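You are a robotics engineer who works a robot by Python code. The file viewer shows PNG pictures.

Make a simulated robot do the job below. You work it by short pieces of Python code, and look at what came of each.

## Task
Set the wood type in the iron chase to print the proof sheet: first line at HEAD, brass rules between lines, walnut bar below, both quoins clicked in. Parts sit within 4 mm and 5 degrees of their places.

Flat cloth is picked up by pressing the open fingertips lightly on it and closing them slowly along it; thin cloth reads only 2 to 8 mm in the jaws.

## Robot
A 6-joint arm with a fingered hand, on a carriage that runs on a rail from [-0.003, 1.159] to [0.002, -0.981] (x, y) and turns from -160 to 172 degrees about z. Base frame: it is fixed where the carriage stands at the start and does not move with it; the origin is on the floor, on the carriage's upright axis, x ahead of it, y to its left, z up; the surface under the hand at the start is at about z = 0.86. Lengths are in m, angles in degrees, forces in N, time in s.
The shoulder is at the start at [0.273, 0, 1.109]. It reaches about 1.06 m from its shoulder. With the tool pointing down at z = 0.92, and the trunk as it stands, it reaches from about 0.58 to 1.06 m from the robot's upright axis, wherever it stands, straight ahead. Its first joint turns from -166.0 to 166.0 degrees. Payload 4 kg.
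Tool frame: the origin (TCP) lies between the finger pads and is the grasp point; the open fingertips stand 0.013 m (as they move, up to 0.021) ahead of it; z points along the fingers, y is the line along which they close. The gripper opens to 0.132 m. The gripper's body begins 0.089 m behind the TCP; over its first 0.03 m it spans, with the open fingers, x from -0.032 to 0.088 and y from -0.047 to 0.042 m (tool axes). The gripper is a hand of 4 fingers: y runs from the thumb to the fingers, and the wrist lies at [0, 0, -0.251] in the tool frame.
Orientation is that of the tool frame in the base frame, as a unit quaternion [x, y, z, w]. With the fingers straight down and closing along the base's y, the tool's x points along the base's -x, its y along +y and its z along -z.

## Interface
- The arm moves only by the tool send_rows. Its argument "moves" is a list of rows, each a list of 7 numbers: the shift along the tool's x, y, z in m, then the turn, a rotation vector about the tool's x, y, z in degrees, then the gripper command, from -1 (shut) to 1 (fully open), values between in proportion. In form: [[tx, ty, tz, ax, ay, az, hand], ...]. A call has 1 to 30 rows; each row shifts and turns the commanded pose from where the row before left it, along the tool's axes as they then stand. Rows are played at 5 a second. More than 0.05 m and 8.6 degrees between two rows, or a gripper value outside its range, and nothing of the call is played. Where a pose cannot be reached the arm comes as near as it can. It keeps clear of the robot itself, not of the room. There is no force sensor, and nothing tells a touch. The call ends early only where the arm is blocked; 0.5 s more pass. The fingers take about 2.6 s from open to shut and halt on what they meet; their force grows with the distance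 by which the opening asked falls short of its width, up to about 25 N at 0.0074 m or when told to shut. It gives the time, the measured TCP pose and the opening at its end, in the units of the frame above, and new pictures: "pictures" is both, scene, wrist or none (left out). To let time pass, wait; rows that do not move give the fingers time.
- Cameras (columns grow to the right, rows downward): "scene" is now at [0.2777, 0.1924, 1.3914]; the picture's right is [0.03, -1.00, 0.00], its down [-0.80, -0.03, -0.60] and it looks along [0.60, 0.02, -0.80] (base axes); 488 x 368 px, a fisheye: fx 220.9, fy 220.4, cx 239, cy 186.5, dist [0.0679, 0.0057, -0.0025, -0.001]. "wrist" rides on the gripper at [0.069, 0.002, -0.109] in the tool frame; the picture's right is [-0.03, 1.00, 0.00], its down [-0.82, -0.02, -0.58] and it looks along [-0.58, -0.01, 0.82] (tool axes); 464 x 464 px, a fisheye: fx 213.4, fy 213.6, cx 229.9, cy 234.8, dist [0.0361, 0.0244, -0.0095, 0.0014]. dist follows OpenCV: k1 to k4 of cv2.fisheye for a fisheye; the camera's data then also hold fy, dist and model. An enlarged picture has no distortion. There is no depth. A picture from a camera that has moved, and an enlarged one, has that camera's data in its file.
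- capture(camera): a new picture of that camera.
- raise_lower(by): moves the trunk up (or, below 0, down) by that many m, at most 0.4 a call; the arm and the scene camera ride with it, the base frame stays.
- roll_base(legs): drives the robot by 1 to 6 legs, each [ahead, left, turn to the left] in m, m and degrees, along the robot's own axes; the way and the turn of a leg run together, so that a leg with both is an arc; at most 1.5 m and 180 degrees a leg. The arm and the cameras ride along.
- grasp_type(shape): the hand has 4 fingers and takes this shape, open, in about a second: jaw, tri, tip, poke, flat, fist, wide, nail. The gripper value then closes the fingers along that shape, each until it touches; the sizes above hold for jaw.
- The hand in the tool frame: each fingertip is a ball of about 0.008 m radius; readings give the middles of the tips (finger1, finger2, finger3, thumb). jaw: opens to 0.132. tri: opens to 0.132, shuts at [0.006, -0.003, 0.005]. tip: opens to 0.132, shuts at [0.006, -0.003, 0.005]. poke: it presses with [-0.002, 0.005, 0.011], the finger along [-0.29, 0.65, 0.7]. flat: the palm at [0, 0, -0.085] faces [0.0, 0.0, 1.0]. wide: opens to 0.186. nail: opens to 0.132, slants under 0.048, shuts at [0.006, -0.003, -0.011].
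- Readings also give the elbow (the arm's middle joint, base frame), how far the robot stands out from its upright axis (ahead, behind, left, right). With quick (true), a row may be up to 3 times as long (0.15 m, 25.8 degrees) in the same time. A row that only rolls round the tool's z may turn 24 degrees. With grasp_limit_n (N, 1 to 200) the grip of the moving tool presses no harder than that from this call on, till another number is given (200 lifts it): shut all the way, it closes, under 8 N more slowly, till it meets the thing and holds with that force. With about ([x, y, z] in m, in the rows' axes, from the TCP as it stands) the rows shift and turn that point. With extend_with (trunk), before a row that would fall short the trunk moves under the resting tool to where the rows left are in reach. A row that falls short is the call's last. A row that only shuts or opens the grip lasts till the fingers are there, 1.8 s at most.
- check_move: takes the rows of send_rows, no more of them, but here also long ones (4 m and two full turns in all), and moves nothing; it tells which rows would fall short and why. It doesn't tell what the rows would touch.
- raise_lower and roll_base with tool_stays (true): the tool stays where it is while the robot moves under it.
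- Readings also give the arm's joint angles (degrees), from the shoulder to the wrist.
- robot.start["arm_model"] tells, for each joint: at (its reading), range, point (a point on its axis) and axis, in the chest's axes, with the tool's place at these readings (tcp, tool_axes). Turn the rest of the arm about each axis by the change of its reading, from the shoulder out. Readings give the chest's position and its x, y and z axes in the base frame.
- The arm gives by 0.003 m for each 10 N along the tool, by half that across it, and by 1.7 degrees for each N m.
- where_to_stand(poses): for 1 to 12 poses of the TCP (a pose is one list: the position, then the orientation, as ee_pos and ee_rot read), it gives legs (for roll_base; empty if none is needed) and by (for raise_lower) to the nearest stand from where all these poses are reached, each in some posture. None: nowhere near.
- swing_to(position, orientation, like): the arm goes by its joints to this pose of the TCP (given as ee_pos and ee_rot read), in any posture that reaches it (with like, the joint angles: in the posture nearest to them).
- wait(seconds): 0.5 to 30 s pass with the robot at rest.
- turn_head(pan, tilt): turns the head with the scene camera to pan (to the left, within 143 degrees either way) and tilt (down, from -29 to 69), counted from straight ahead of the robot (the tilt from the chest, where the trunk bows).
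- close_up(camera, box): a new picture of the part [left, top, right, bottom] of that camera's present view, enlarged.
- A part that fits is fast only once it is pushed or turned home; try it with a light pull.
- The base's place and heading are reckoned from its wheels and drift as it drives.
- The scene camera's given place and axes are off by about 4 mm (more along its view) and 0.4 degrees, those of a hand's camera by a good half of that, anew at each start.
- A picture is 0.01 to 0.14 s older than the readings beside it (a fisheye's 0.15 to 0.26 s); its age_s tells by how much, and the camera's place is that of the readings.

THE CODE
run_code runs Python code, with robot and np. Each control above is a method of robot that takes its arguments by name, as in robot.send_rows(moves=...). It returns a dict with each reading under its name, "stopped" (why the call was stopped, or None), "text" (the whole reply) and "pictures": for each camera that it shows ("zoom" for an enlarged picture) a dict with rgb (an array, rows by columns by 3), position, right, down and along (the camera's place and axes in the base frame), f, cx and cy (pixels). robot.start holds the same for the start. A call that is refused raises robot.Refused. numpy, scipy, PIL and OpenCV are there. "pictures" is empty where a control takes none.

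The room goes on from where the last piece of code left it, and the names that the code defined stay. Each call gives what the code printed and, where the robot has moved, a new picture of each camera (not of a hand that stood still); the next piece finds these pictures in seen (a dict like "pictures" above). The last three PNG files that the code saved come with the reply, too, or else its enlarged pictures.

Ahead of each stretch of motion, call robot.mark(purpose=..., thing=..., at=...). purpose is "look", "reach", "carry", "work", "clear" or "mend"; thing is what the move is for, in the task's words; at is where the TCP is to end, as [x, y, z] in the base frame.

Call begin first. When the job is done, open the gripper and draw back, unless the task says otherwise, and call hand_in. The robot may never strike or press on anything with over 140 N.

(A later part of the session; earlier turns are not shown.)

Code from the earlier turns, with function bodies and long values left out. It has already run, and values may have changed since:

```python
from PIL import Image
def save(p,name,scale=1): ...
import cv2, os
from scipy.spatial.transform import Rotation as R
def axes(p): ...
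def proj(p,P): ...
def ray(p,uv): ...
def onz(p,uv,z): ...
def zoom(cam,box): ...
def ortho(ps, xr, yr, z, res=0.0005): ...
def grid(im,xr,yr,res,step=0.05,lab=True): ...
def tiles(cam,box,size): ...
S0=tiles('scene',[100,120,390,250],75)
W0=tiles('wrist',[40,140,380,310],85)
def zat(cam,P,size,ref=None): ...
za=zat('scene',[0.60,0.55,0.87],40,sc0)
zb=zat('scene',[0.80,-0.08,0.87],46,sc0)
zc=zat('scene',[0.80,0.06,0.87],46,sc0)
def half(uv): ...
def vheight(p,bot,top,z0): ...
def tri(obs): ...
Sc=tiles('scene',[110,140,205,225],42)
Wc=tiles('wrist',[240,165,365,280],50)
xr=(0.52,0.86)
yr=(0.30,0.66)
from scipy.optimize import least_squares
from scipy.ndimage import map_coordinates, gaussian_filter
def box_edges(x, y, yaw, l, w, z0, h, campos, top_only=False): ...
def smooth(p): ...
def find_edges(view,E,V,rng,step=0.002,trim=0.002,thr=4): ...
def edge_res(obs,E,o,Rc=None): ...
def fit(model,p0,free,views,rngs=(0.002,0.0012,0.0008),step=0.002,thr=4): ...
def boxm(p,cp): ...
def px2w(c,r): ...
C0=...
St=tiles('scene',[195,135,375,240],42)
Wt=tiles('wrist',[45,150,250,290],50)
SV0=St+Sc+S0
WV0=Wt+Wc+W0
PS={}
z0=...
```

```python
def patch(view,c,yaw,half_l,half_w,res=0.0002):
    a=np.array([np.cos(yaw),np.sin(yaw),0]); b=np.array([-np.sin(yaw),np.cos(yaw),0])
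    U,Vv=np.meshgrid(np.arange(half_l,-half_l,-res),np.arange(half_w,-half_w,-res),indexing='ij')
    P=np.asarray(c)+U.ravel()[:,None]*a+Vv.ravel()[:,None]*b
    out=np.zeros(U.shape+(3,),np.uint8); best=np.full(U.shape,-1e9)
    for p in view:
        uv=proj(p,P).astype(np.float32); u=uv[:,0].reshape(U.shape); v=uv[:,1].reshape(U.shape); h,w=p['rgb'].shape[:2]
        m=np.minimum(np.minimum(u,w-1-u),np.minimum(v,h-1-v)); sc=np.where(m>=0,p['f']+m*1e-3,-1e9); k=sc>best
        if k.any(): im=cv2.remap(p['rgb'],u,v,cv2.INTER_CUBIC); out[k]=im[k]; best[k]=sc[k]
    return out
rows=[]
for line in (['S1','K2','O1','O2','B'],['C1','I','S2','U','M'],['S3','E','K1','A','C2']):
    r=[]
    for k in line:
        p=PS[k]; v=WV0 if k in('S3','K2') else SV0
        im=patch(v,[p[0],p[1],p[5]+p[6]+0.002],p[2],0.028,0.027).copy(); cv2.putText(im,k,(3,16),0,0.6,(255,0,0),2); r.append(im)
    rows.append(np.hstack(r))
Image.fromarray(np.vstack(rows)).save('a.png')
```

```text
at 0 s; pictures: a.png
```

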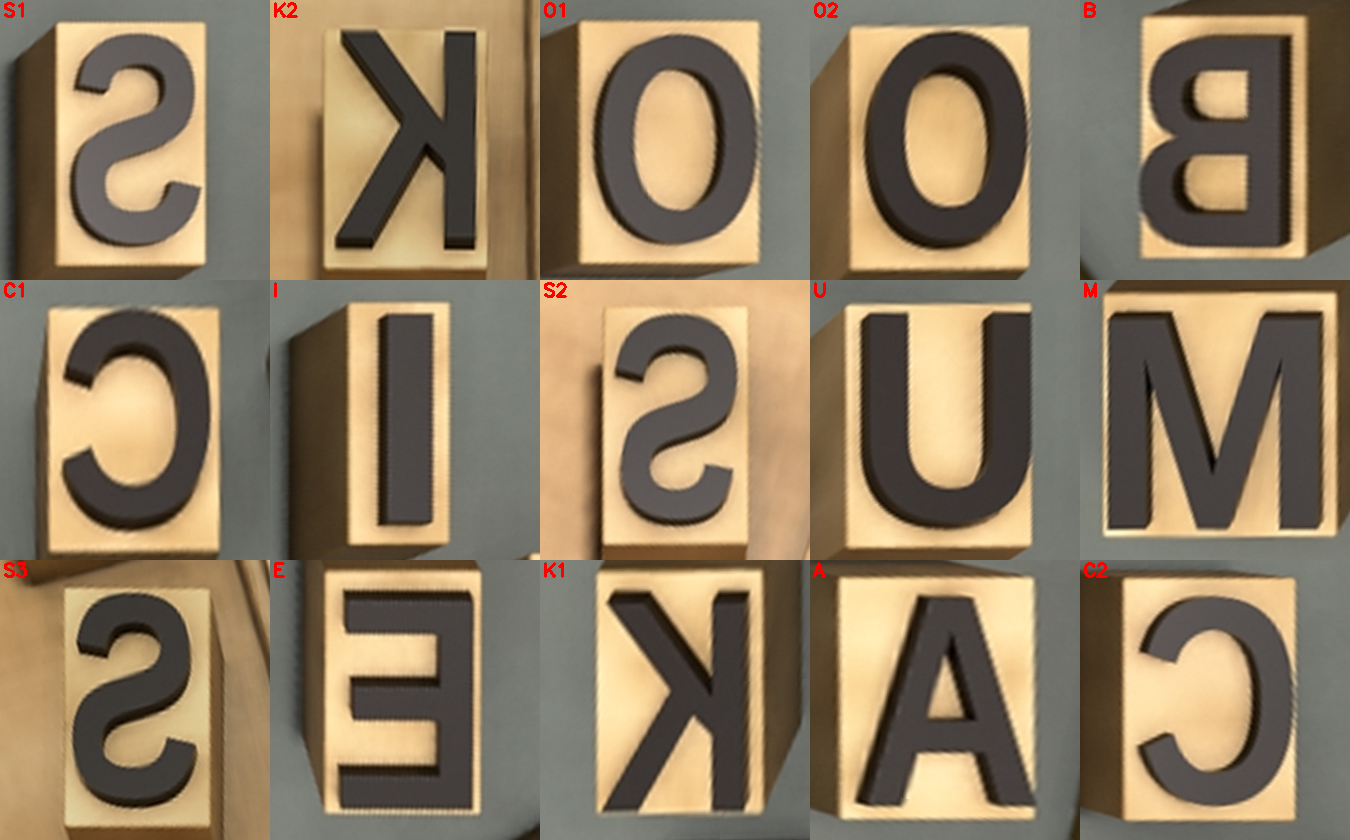

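```python
PS['S2'][2]-=np.pi
R0=R.from_quat([0,1,0,0])
def Rpsi(psi): return R.from_euler('z',psi,degrees=True)*R0
robot.mark(purpose='reach',thing='wood type B',at=[0.728,0.081,0.882])
r=robot.grasp_type(shape='tip'); print(r['text'])
cmd={'p':np.array(r['ee_pos']),'R':R.from_quat(r['ee_rot']),'g':1.0}
def row_to(p0,R_0,p1,R_1,g): return list(R_0.inv().apply(p1-p0))+list(np.degrees((R_0.inv()*R_1).as_rotvec()))+[g]
def chk(pos,psi,psi0=0):
    rows=[];p=cmd['p'];Rr=cmd['R']
    n=4
    for i in range(1,n+1):
        pp=cmd['p']+(np.array([pos[0],pos[1],0.98])-cmd['p'])*i/n; RR=Rpsi(psi0+(psi-psi0)*i/n); rows.append(row_to(p,Rr,pp,RR,1)); p,Rr=pp,RR
    rows.append(row_to(p,Rr,np.array(pos),Rr,1))
    return robot.check_move(moves=[[float(x) for x in q] for q in rows])['text']
for k,psi in [('M',-89.3),('U',-86),('U',-266),('C2',-195),('C2',-15),('S1',-49),('S1',-229),('C1',78.6),('K2',89.3),('O2',-93.9),('A',-167.8),('S2',-67.8)]:
    print(k,psi,chk([PS[k][0],PS[k][1],0.885],psi))
```

```text
time_s: 0.9
ee_pos: [0.4812, 0.2873, 1.1812]
ee_rot: [0.0, 1.0, 0.0, 0.0]
grip_width: 0.1319
shape: tip
fingertips: [[0.0182, 0.0739, 0.0058], [-0.0185, 0.0748, 0.0052], [-0.0175, -0.0734, 0.0049], [0.0179, -0.0745, 0.005]]
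joint angles: [-54.2, -6.7, 0.0, 118.6, 0.0, 68.1, -35.8]
elbow: [0.2652, -0.0078, 1.5349]
trunk travel left (down, up): [-0.425, 0.203]
robot x, y, heading: [0.0005, -0.0021, -0.1]
stands out: [0.538, 0.3, 1.39, 1.211]
chest position: [0.2724, -0.0008, 1.11]
chest axes: [[1.0, 0.0, 0.0], [0.0, 1.0, 0.0], [0.0, 0.0, 1.0]]
head pan, tilt: [1.8, 53.1]
M -89.3 would fall short: row 5 (row 5: joint 3 at its end (1 is at the shoulder); short by 0.035 m and 0.0 degrees; the last pose is in reach with the trunk moved by 0.05 m; with extend_with the robot looks for a place from which the rows are in reach)
fingertips at the last pose, as now bent (base frame): [[0.647, -0.002, 0.88], [0.648, -0.038, 0.88], [0.5, -0.039, 0.88], [0.499, -0.003, 0.88]]
U -86 every row is in reach
fingertips at the last pose, as now bent (base frame): [[0.631, -0.113, 0.88], [0.634, -0.149, 0.88], [0.486, -0.16, 0.88], [0.484, -0.124, 0.88]]
U -266 every row is in reach
fingertips at the last pose, as now bent (base frame): [[0.486, -0.159, 0.88], [0.484, -0.124, 0.88], [0.631, -0.113, 0.88], [0.634, -0.149, 0.88]]
C2 -195 would fall short: row 5 (row 5: joint 3 at its end (1 is at the shoulder); short by 0.058 m and 0.0 degrees; the last pose is in reach with the trunk moved by 0.05 m; with extend_with the robot looks for a place from which the rows are in reach)
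fingertips at the last pose, as now bent (base frame): [[0.563, -0.029, 0.88], [0.528, -0.02, 0.88], [0.566, 0.123, 0.88], [0.601, 0.114, 0.88]]
C2 -15 would fall short: row 5 (row 5: joint 3 at its end (1 is at the shoulder); short by 0.06 m and 0.0 degrees; the last pose is in reach with the trunk moved by 0.05 m; with extend_with the robot looks for a place from which the rows are in reach)
fingertips at the last pose, as now bent (base frame): [[0.566, 0.123, 0.88], [0.601, 0.114, 0.88], [0.563, -0.029, 0.88], [0.528, -0.02, 0.88]]
S1 -49 every row is in reach
fingertips at the last pose, as now bent (base frame): [[0.602, 0.183, 0.88], [0.626, 0.155, 0.88], [0.514, 0.058, 0.88], [0.491, 0.085, 0.88]]
S1 -229 every row is in reach
fingertips at the last pose, as now bent (base frame): [[0.514, 0.058, 0.88], [0.491, 0.086, 0.88], [0.602, 0.183, 0.88], [0.626, 0.155, 0.88]]
C1 78.6 every row is in reach
fingertips at the last pose, as now bent (base frame): [[0.65, 0.01, 0.88], [0.657, 0.045, 0.88], [0.802, 0.016, 0.88], [0.795, -0.02, 0.88]]
K2 89.3 every row is in reach
fingertips at the last pose, as now bent (base frame): [[0.699, 0.263, 0.88], [0.7, 0.299, 0.88], [0.848, 0.297, 0.88], [0.847, 0.261, 0.88]]
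O2 -93.9 every row is in reach
fingertips at the last pose, as now bent (base frame): [[0.708, -0.122, 0.88], [0.706, -0.158, 0.88], [0.558, -0.148, 0.88], [0.56, -0.112, 0.88]]
A -167.8 every row is in reach
fingertips at the last pose, as now bent (base frame): [[0.766, 0.103, 0.88], [0.73, 0.095, 0.88], [0.699, 0.24, 0.88], [0.734, 0.247, 0.88]]
S2 -67.8 every row is in reach
fingertips at the last pose, as now bent (base frame): [[0.602, 0.326, 0.88], [0.615, 0.293, 0.88], [0.478, 0.237, 0.88], [0.465, 0.271, 0.88]]
at 1 s; pictures: scene, wrist
```

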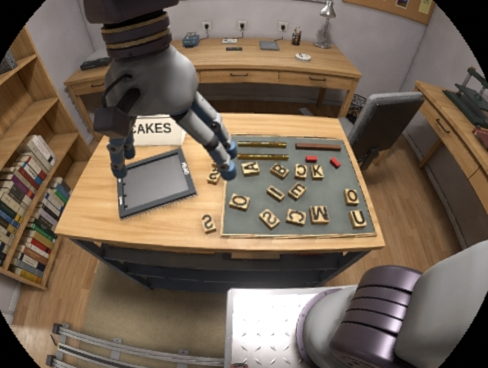

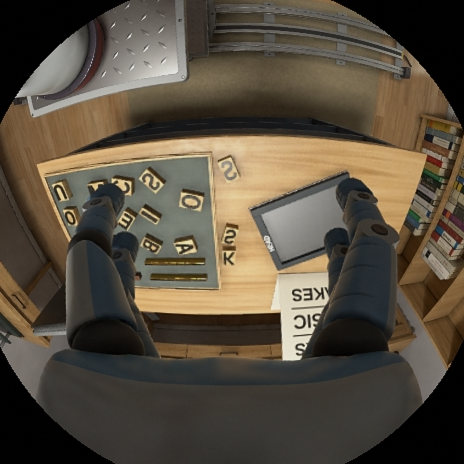

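```python
from scipy.spatial.transform import Slerp
LOG=[]
def gcmd(w): return float(np.clip(2*w/0.132-1,-1,1))
def psi_of(Rr):
    y=Rr.apply([0,1,0]); return (np.degrees(np.arctan2(y[1],y[0]))-90)
def send(poses,**kw):
    # poses: list of (pos,Rot,g)
    global last
    rows=[];p,Rr=cmd['p'],cmd['R']
    for (pp,RR,g) in poses:
        rows.append([float(x) for x in row_to(p,Rr,np.array(pp,float),RR,g)]); p,Rr=np.array(pp,float),RR
    for i in range(0,len(rows),30):
        r=robot.send_rows(moves=rows[i:i+30],**kw); last=r
        j=min(i+30,len(rows))-1
        cmd.update(p=np.array(poses[j][0],float),R=poses[j][1],g=poses[j][2])
        e=np.array(r['ee_pos'])-cmd['p']; er=np.degrees((R.from_quat(r['ee_rot'])*cmd['R'].inv()).as_rotvec())
        print('t',r['time_s'],'rows',len(rows),'pos',r['ee_pos'],'err mm',(e*1000).round(1),'rot',er.round(2),'w',r['grip_width'],'stopped',r['stopped'])
        if r['stopped']: print(r['text']); raise RuntimeError('stopped')
    return r
r=robot.raise_lower(by=-0.09); print(r['text'])
cmd.update(p=np.array(r['ee_pos']),R=R.from_quat(r['ee_rot']),psi=0.0)
def line(p1,psi1,g1=None,vmax=0.045,wmax=8.0,n=None):
    p0=cmd['p']; p1=np.array(p1,float); psi0=cmd['psi']; g0=cmd['g']; g1=g0 if g1 is None else g1
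    if n is None: n=max(1,int(np.ceil(max(np.linalg.norm(p1-p0)/vmax,abs(psi1-psi0)/wmax))))
    cmd['psi']=psi1
    return [(p0+(p1-p0)*i/n,Rpsi(psi0+(psi1-psi0)*i/n),g0+(g1-g0)*i/n) for i in range(1,n+1)]
psi=np.degrees(PS['B'][2])+90
tgt=np.array([PS['B'][0],PS['B'][1],0.965])-Rpsi(psi).apply([0.006,0,0])
r=send(line(tgt,psi,gcmd(0.064),vmax=0.04)); print(r['text'])
```

```text
time_s: 2.5
ee_pos: [0.4807, 0.2872, 1.0913]
ee_rot: [0.0, 1.0, 0.0, 0.0]
grip_width: 0.1319
shape: tip
fingertips: [[0.0182, 0.0739, 0.0058], [-0.0185, 0.0748, 0.0052], [-0.0175, -0.0734, 0.0049], [0.0179, -0.0745, 0.005]]
joint angles: [-58.7, -9.1, 0.0, 120.9, 0.0, 68.1, -31.3]
elbow: [0.2898, -0.0235, 1.4438]
trunk travel left (down, up): [-0.335, 0.293]
robot x, y, heading: [0.0005, -0.0021, -0.1]
stands out: [0.536, 0.3, 1.39, 1.211]
chest position: [0.3042, -0.0002, 1.0198]
chest axes: [[1.0, 0.0, 0.0], [0.0, 1.0, 0.0], [0.0, 0.0, 1.0]]
head pan, tilt: [1.8, 53.1]
t 4.8 rows 9 pos [0.7329, 0.0762, 0.9638] err mm [ 0.2 -0.9 -1.2] rot [ 0.25  0.04 -0.09] w 0.0688 stopped None
time_s: 4.8
ee_pos: [0.7329, 0.0762, 0.9638]
ee_rot: [0.32, 0.947, 0.002, -0.001]
grip_width: 0.0688
shape: tip
fingertips: [[0.0181, 0.0418, 0.0067], [-0.0175, 0.0419, 0.0065], [-0.0181, -0.0418, 0.006], [0.0179, -0.0413, 0.0053]]
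joint angles: [-10.0, 11.2, 0.0, 119.0, 0.3, 49.7, -42.8]
elbow: [0.4264, 0.0225, 1.4285]
joints allow a turn about the tool's z of: [210.0, -130.0]
trunk travel left (down, up): [-0.335, 0.293]
robot x, y, heading: [0.0005, -0.0021, -0.1]
stands out: [0.798, 0.3, 1.39, 1.211]
chest position: [0.3041, -0.0002, 1.0198]
chest axes: [[1.0, 0.0001, 0.0], [-0.0001, 1.0, 0.0], [0.0, 0.0, 1.0]]
head pan, tilt: [1.8, 53.1]
at 5 s; pictures: scene, wrist
```

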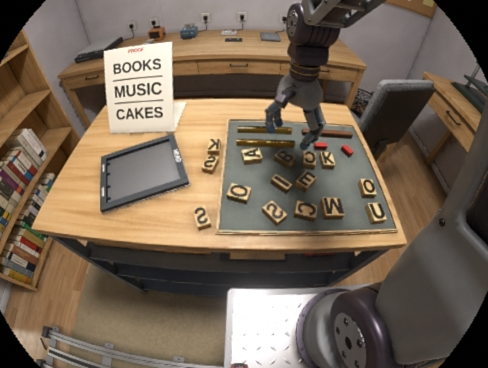

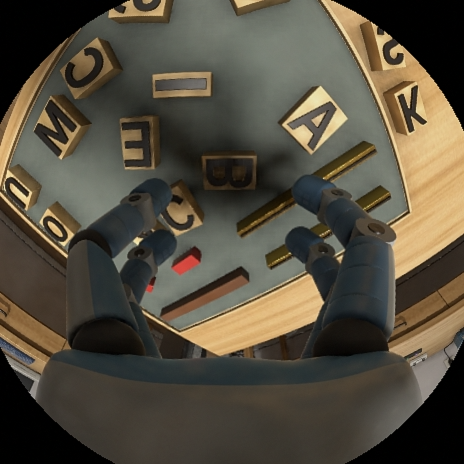

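```python
r=robot.capture(camera='scene'); print(r['text']); sc1=r['pictures']['scene']; wr1=robot.capture(camera='wrist')['pictures']['wrist']
T1=(np.array(last['ee_pos']),R.from_quat(last['ee_rot']))
SV1=tiles('scene',[95,130,195,215],42)+tiles('scene',[190,115,395,235],42)
WV1=tiles('wrist',[20,10,440,330],70)
print(len(SV1),len(WV1))
a=zoom('scene',[255,70,335,155]); b=zoom('scene',[90,35,195,140]); c=zoom('wrist',[270,150,410,330])
save(a,'a.png',2); save(b,'b.png',1.5); save(c,'c.png',2)
zs_hand=a; zs_sheet=b; zw_f=c
```

```text
taken
33 48
at 5 s; pictures: a.png, b.png, c.png
```

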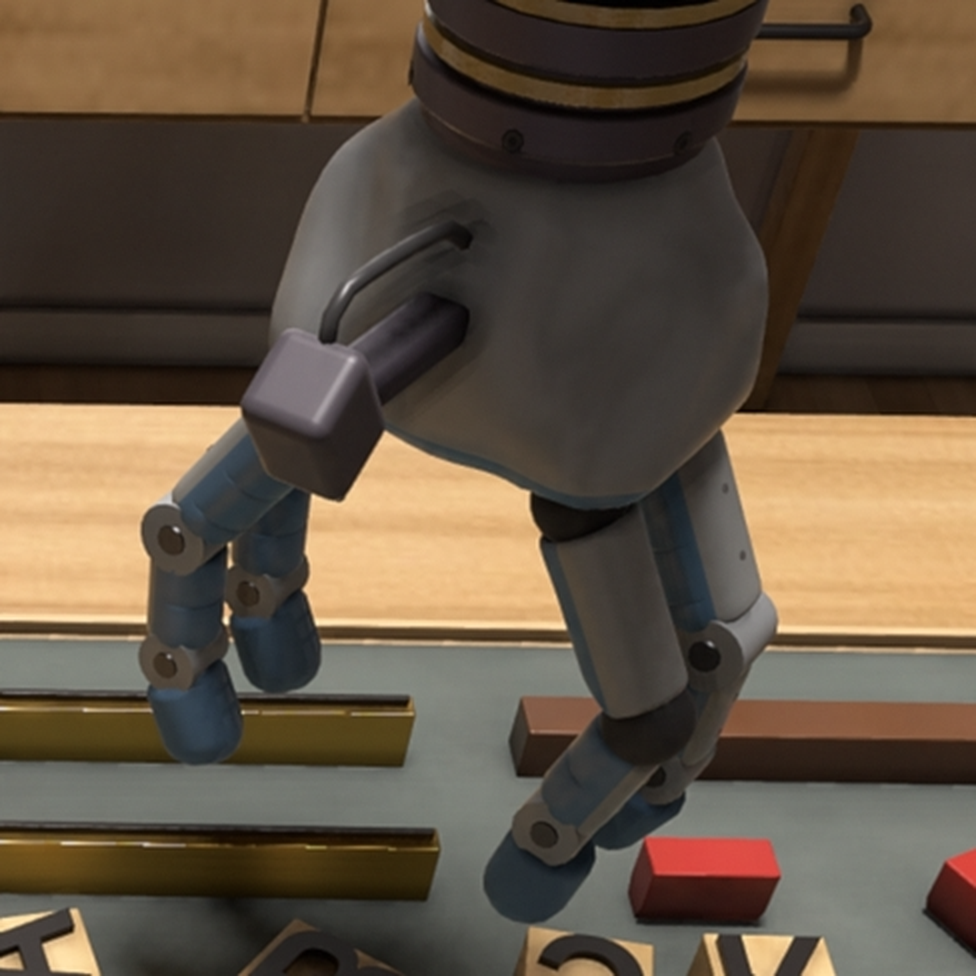

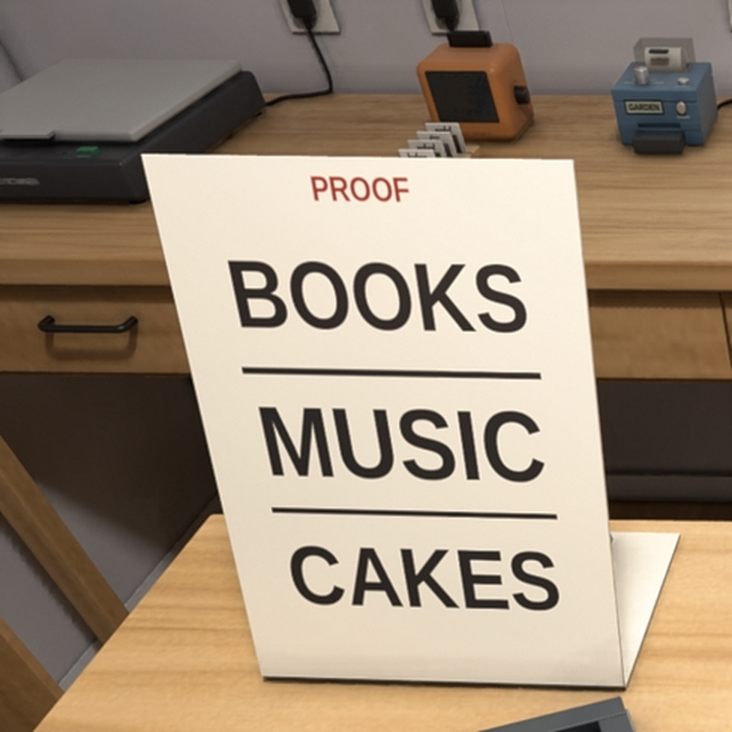

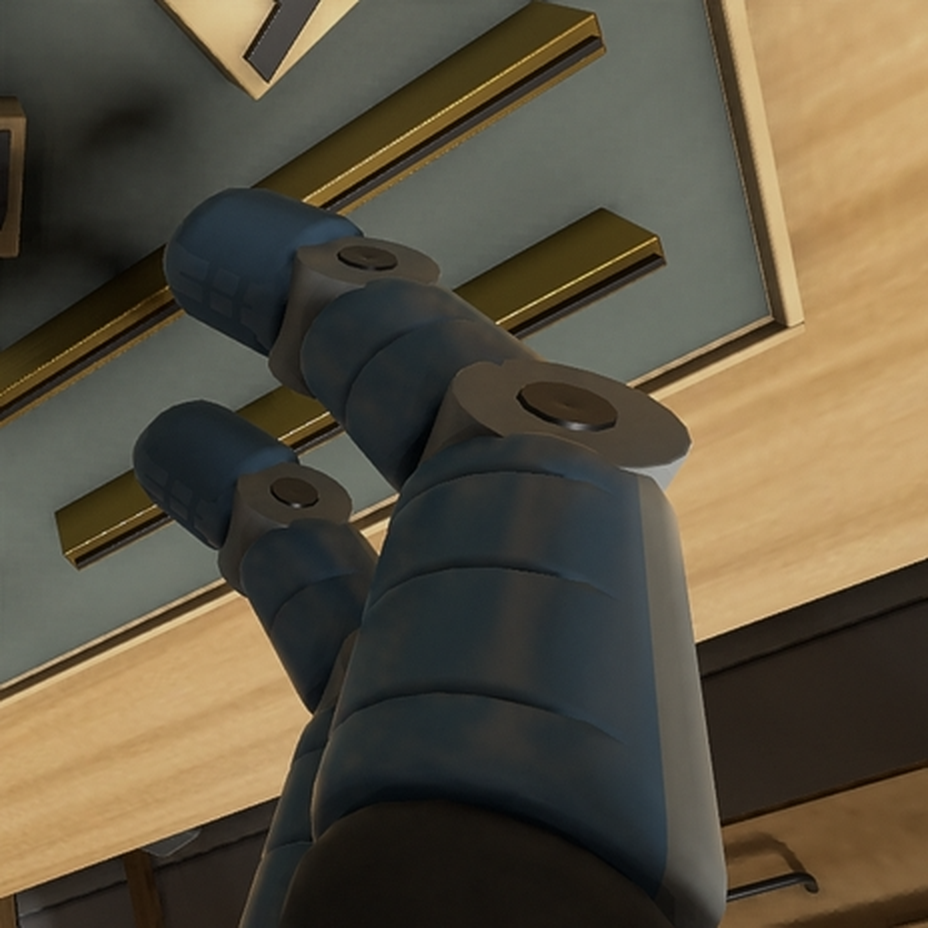

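```python
def onplane(p,uv,P0,n):
    d=ray(p,uv); t=np.dot(np.array(P0)-p['position'],n)/(d@np.array(n)); return p['position']+d*t[:,None]
q=lambda uv:(np.array(uv,float)+0.5)/1.5-0.5
br=onz(zs_sheet,q((624,687)),0.86)[0]; bl=onz(zs_sheet,q((263,679)),0.86)[0]; print(br,bl)
e=(bl-br)/np.linalg.norm(bl-br)
print('top right',onplane(zs_sheet,q((574,160)),br,e),'top left',onplane(zs_sheet,q((141,154)),bl,e))
tp,tR=T1
def tool(X): return tR.inv().apply(X-tp)
xax=tR.apply([1,0,0])
# joints of finger1 (pin heads at x=0.018+0.01)
for nm,uvs,uvw in [('dip',(165,664),(367,258)),('pip',(171,540),(567,404))]:
    X,err=tri([(zs_hand,half(uvs)),(zw_f,half(uvw))]); print(nm,tool(X).round(4),np.round(err,4))
# ortho view in the tool's y-z plane
def planeview(view,c,a,b,ra,rb,res):
    U,Vv=np.meshgrid(np.arange(ra[0],ra[1],res),np.arange(rb[0],rb[1],res),indexing='ij')
    P=np.asarray(c)+U.ravel()[:,None]*a+Vv.ravel()[:,None]*b
    out=np.zeros(U.shape+(3,),np.uint8); best=np.full(U.shape,-1e9)
    for p in view:
        uv=proj(p,P).astype(np.float32); u=uv[:,0].reshape(U.shape); v=uv[:,1].reshape(U.shape); h,w=p['rgb'].shape[:2]
        m=np.minimum(np.minimum(u,w-1-u),np.minimum(v,h-1-v)); sc=np.where(m>=0,p['f']+m*1e-3,-1e9); k=sc>best
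        if k.any(): im=cv2.remap(p['rgb'],u,v,cv2.INTER_CUBIC); out[k]=im[k]; best[k]=sc[k]
    return out
def drawballs(p,tips,T,sc=2,rad=0.008):
    im=cv2.resize(p['rgb'],None,fx=sc,fy=sc,interpolation=cv2.INTER_CUBIC)
    for t in tips:
        X=T[0]+T[1].apply(t); d=X-p['position']; D=np.linalg.norm(d); d/=D; u=np.cross(d,[0.3,0.5,0.8]); u/=np.linalg.norm(u); v=np.cross(d,u)
        an=np.linspace(0,2*np.pi,60); uv=proj(p,X+rad*(np.outer(np.cos(an),u)+np.outer(np.sin(an),v)))
        cv2.polylines(im,[((uv+0.5)*sc-0.5).round().astype(np.int32)],True,(255,255,0),1)
    return im
tips=[[0.018,0.040,0.005],[-0.018,0.040,0.005],[-0.018,-0.040,0.005],[0.018,-0.040,0.005]]
zw=zoom('wrist',[110,160,350,280])
Image.fromarray(drawballs(zw,tips,T1,3)).save('a.png'); Image.fromarray(drawballs(zs_hand,tips,T1)).save('b.png')
```

```text
[0.85623486 0.41883998 0.86      ] [0.85677779 0.6600026  0.86      ]
top right [[1.00347127 0.4185085  1.10508123]] top left [[0.9995769  0.65968111 1.10676646]]
dip [ 0.0254  0.0576 -0.011 ] [0.0002 0.0002]
pip [ 0.0261  0.0601 -0.0456] [0.0006 0.0006]
at 5 s; pictures: a.png, b.png
```

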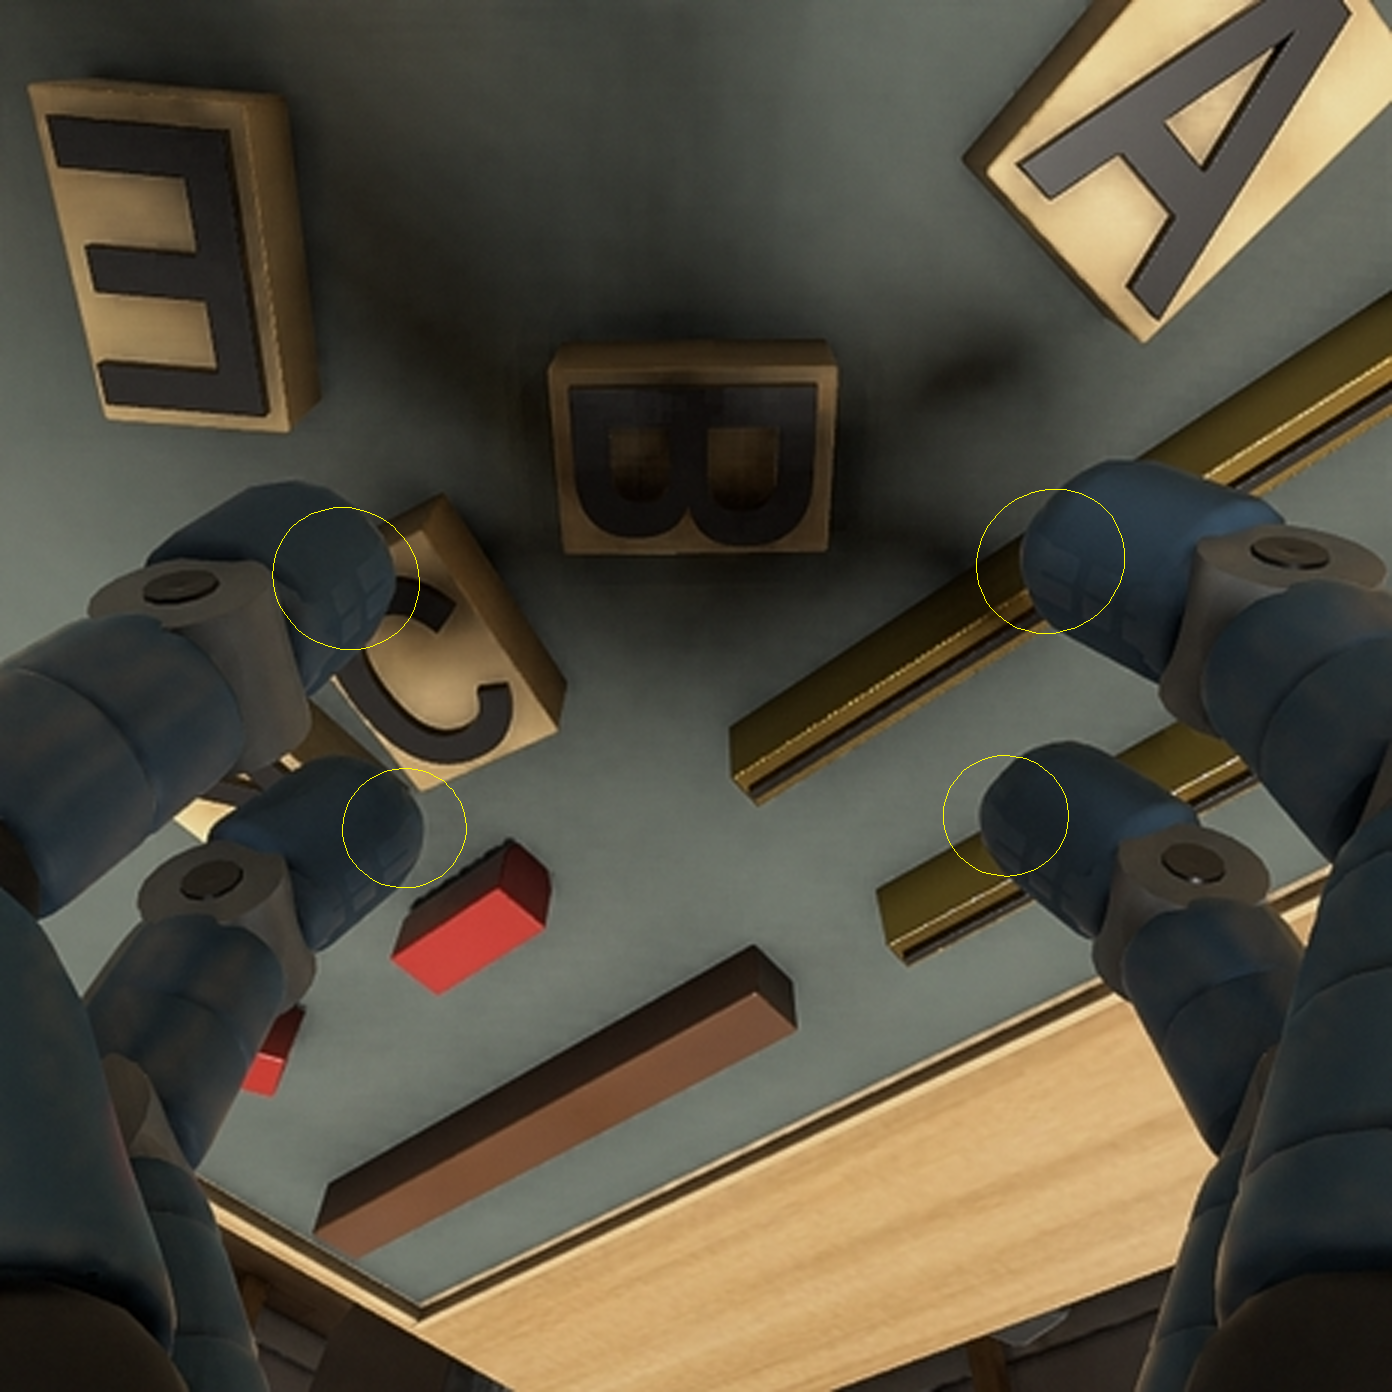

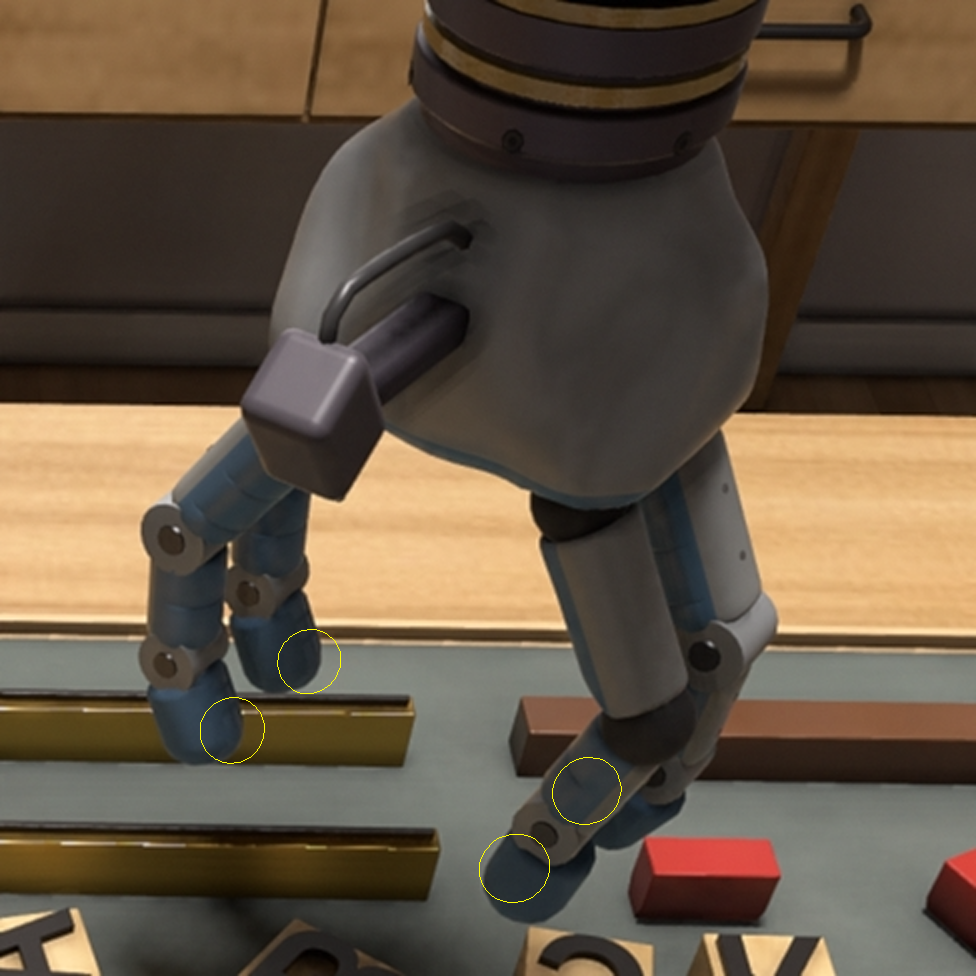

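```python
print({k:v for k,v in r.items() if k!='pictures'})
print(robot.check_move(moves=[[0,0,0,0,0,0,cmd['g']]])['text'])
r=robot.wait(seconds=0.5); print(r['text']); last=r
T1=(np.array(last['ee_pos']),R.from_quat(last['ee_rot']))
zw2=zoom('wrist',[110,160,350,280]); zs2=zoom('scene',[255,70,335,155])
Image.fromarray(drawballs(zw2,r['fingertips'],T1,3)).save('a.png'); Image.fromarray(drawballs(zs2,r['fingertips'],T1)).save('b.png')
```

```text
{'stopped': None, 'text': 'taken', 'taken': ''}
every row is in reach
fingertips at the last pose, as now bent (base frame): [[0.743, 0.121, 0.959], [0.772, 0.1, 0.959], [0.721, 0.033, 0.959], [0.692, 0.054, 0.96]]
time_s: 5.3
ee_pos: [0.7325, 0.0764, 0.9639]
ee_rot: [0.321, 0.947, 0.001, 0.002]
grip_width: 0.063
shape: tip
fingertips: [[0.0184, 0.0388, 0.0051], [-0.0182, 0.0383, 0.0052], [-0.0179, -0.0397, 0.0046], [0.0177, -0.04, 0.0046]]
joint angles: [-10.1, 11.1, 0.0, 119.2, 0.1, 49.5, -42.6]
elbow: [0.4248, 0.0218, 1.4291]
trunk travel left (down, up): [-0.335, 0.293]
robot x, y, heading: [0.0005, -0.0021, -0.1]
stands out: [0.797, 0.3, 1.39, 1.211]
chest position: [0.3042, -0.0002, 1.0198]
chest axes: [[1.0, 0.0, 0.0], [0.0, 1.0, 0.0], [0.0, 0.0, 1.0]]
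head pan, tilt: [1.8, 53.1]
at 5 s; pictures: scene, wrist, a.png, b.png
```

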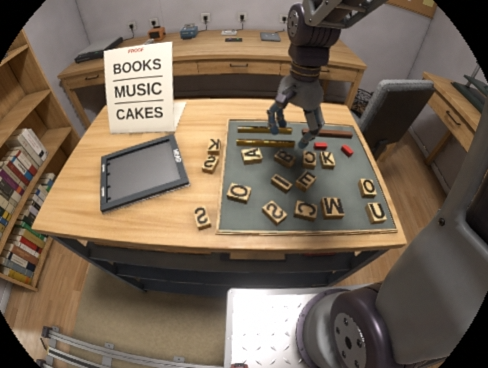

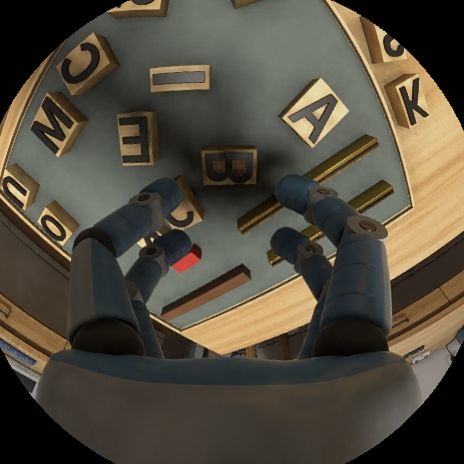

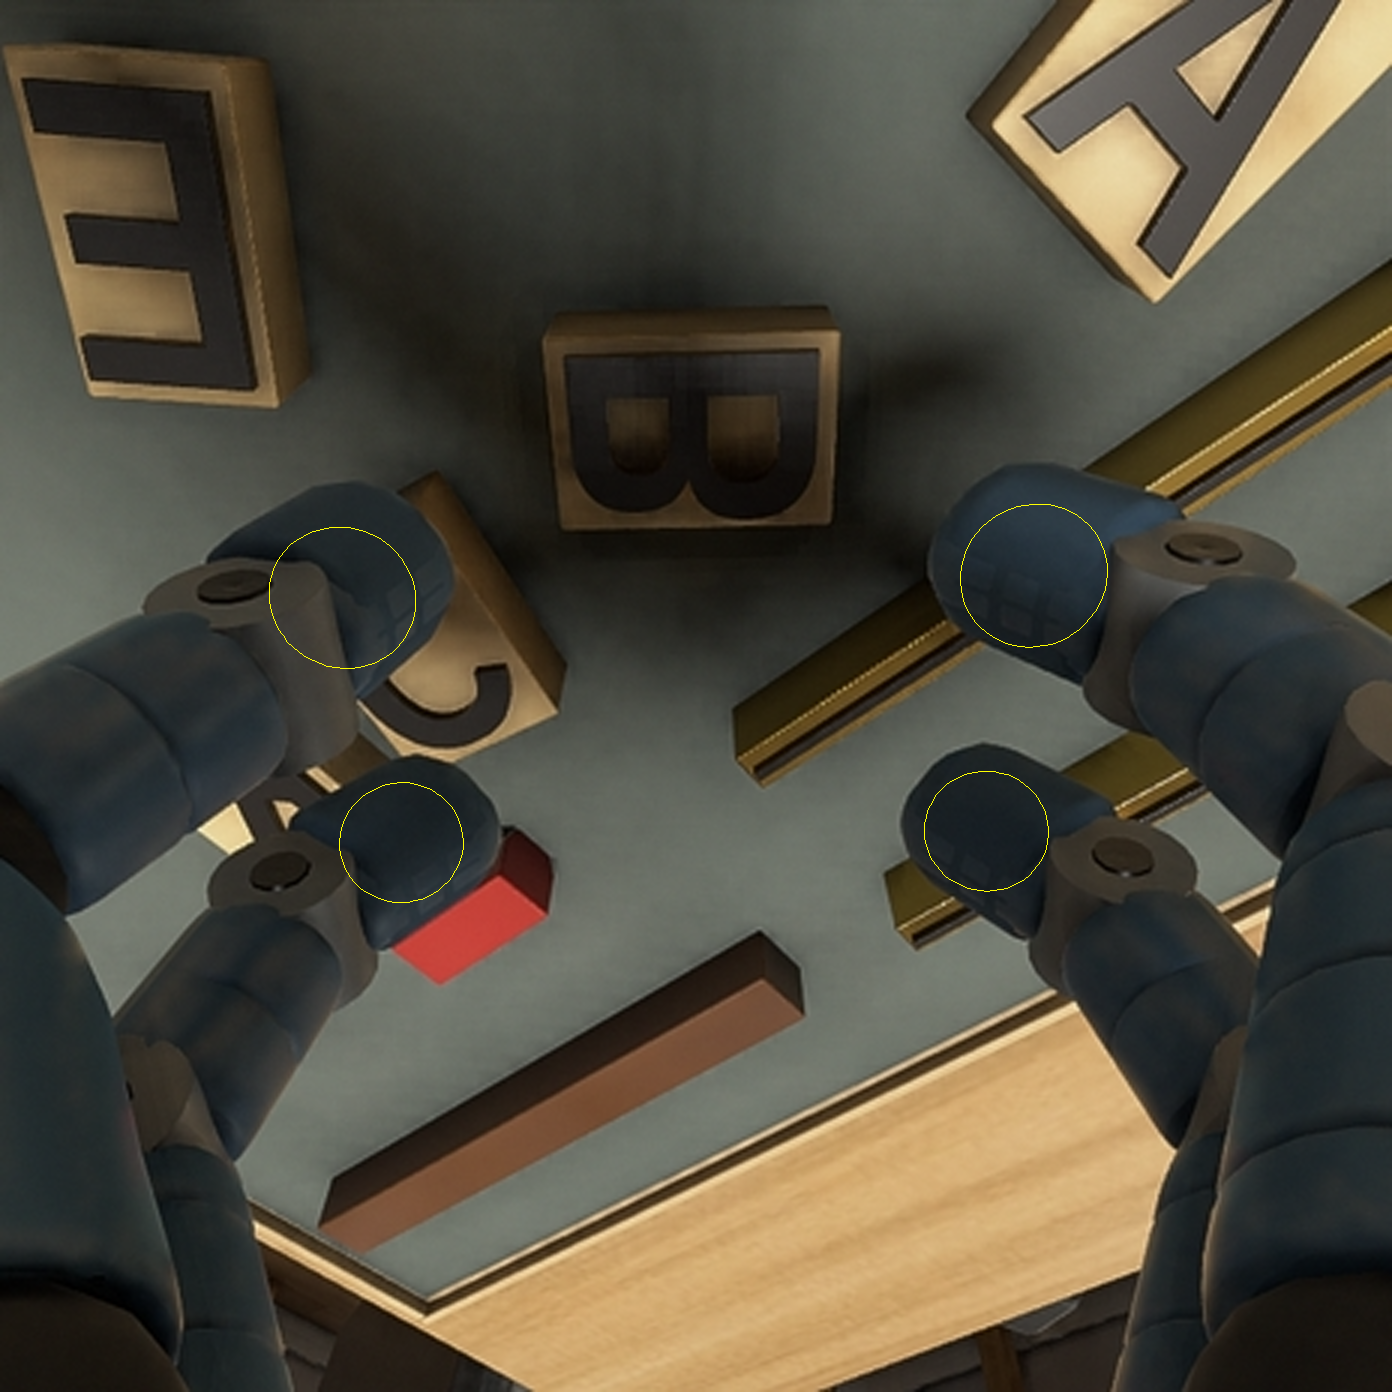

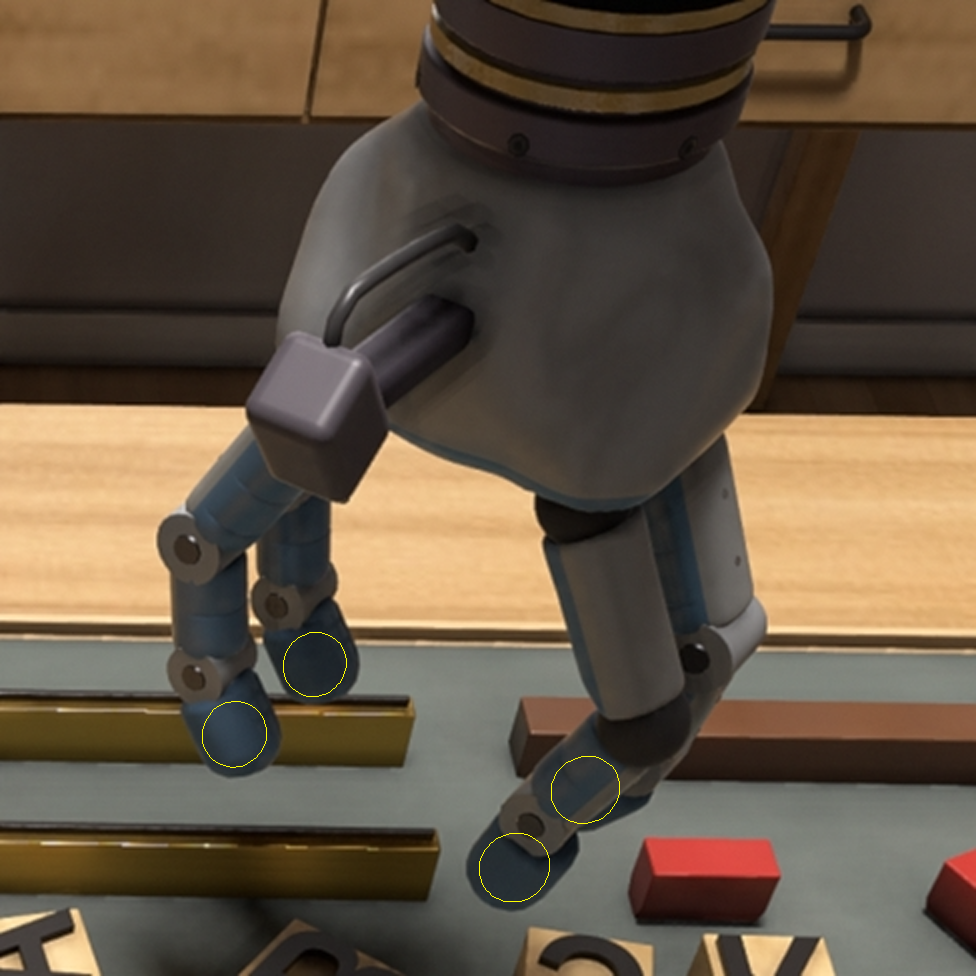

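```python
import time
WV1=tiles('wrist',[20,0,440,330],75); SV1=tiles('scene',[95,130,195,215],42)+tiles('scene',[190,115,395,235],42)
T0=(np.array(robot.start['ee_pos']),R.from_quat(robot.start['ee_rot']))
for v,T in((WV0,T0),(WV1,T1)):
    print(T[1].inv().apply(v[0]['position']-T[0]).round(4),T[1].inv().apply(axes(v[0])).round(4).tolist())
print(SV1[0]['position'],axes(SV1[0]))
def chase_edges(p,cp,parts='all'):
    x,y,yaw,Wd,Ln,t,zt,zb=p
    a=np.array([np.cos(yaw),np.sin(yaw),0]); b=np.array([-np.sin(yaw),np.cos(yaw),0]); c=np.array([x,y,0])
    def ring(l,w,z): 
        cs=[c+a*l/2+b*w/2,c-a*l/2+b*w/2,c-a*l/2-b*w/2,c+a*l/2-b*w/2]; cs=[q+[0,0,z] for q in cs]
        return [(cs[i],cs[(i+1)%4]) for i in range(4)]
    ns=[b,-a,-b,a]; it=ring(Ln,Wd,zt); ot=ring(Ln+2*t,Wd+2*t,zt); ib=ring(Ln,Wd,zb)
    s=[np.dot(-ns[i],cp-it[i][0])/(cp[2]-zt) for i in range(4)]
    return it+ot+ib,[not(0<s[i]<0.1) for i in range(4)]+[True]*4+[s[i]>0.1 for i in range(4)]
hf=np.array([0.8027,0.4185]); fn=np.array([0.5669,0.5349]); c=(hf+fn)/2
CH=[c[0],c[1],np.radians(-66.0),0.168,0.2017,0.0165,0.876,0.865]
for v in (SV0,SV1,WV0):
    p,m,n,_=fit(chase_edges,CH,[0,1,2,3,4,5,7],[v],rngs=(0.005,0.003,0.0012,0.0008),step=0.003)
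    print(p[:2].round(4),np.degrees(p[2]).round(2),(p[3:]*1000).round(1),round(m,2),n)
for k in ['B','A','E','I','C2','M','K2','S3']:
    p,m,n,_=fit(boxm,PS[k],[0,1,2,3,4],[WV1],rngs=(0.003,0.002,0.001,0.0006),step=0.0015)
    print(k,((p[:2]-PS[k][:2])*1000).round(1),round(np.degrees(p[2]-PS[k][2]),1),(p[3:]*1000).round(1),round(m,2),n)
xr=(0.50,0.90); yr=(-0.2,0.32)
Image.fromarray(grid(ortho(WV1,xr,yr,0.885,0.0004),xr,yr,0.0004)).save('a.png')
xr=(0.52,0.86); yr=(0.30,0.66)
Image.fromarray(grid(ortho(SV1,xr,yr,0.876,0.0003),xr,yr,0.0003)).save('b.png')
```

```text
[ 0.0696  0.0026 -0.1078] [[-0.0266, 0.9997, -0.0019], [-0.8158, -0.0228, -0.5779], [-0.5778, -0.0138, 0.8161]]
[ 0.0704  0.0017 -0.1091] [[-0.023, 0.9998, 0.0004], [-0.8177, -0.0186, -0.5753], [-0.5752, -0.0135, 0.8179]]
[0.3095 0.1924 1.3021] [[ 0.0318 -0.9995  0.    ]
 [-0.7994 -0.0254 -0.6003]
 [ 0.6     0.0191 -0.7998]]
[0.6852 0.477 ] -65.89 [169.4 202.2  17.7 876.  864.9] 0.05 535
[0.6853 0.4774] -65.87 [169.7 202.6  17.6 876.  864.8] 0.06 644
[0.6831 0.4746] -66.26 [164.3 195.2  19.1 876.  876. ] 0.05 272
B [-3.4  2. ] -0.2 [ 49.8  31.  863.   19.8] 0.01 104
A [-1.1  1.8] -0.2 [ 46.1  35.3 863.   20.1] 0.02 92
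E [-2.  -0.2] -0.4 [ 47.8  29.2 863.   19.7] 0.02 68
I [-1.4  0.5] -0.1 [ 47.3  21.  863.   19.9] 0.02 47
C2 [ 1.9 -1.5] -0.0 [ 50.3  39.4 863.   17.6] 0.11 54
M [-0.7 -0.2] 0.1 [ 47.5  48.7 863.   16.9] 0.03 80
K2 [0.5 0.2] 0.2 [ 46.8  31.1 860.   19.9] 0.06 80
S3 [-0.6  0.3] -0.2 [ 46.4  29.  860.   20.6] 0.07 110
at 5 s; pictures: a.png, b.png
```

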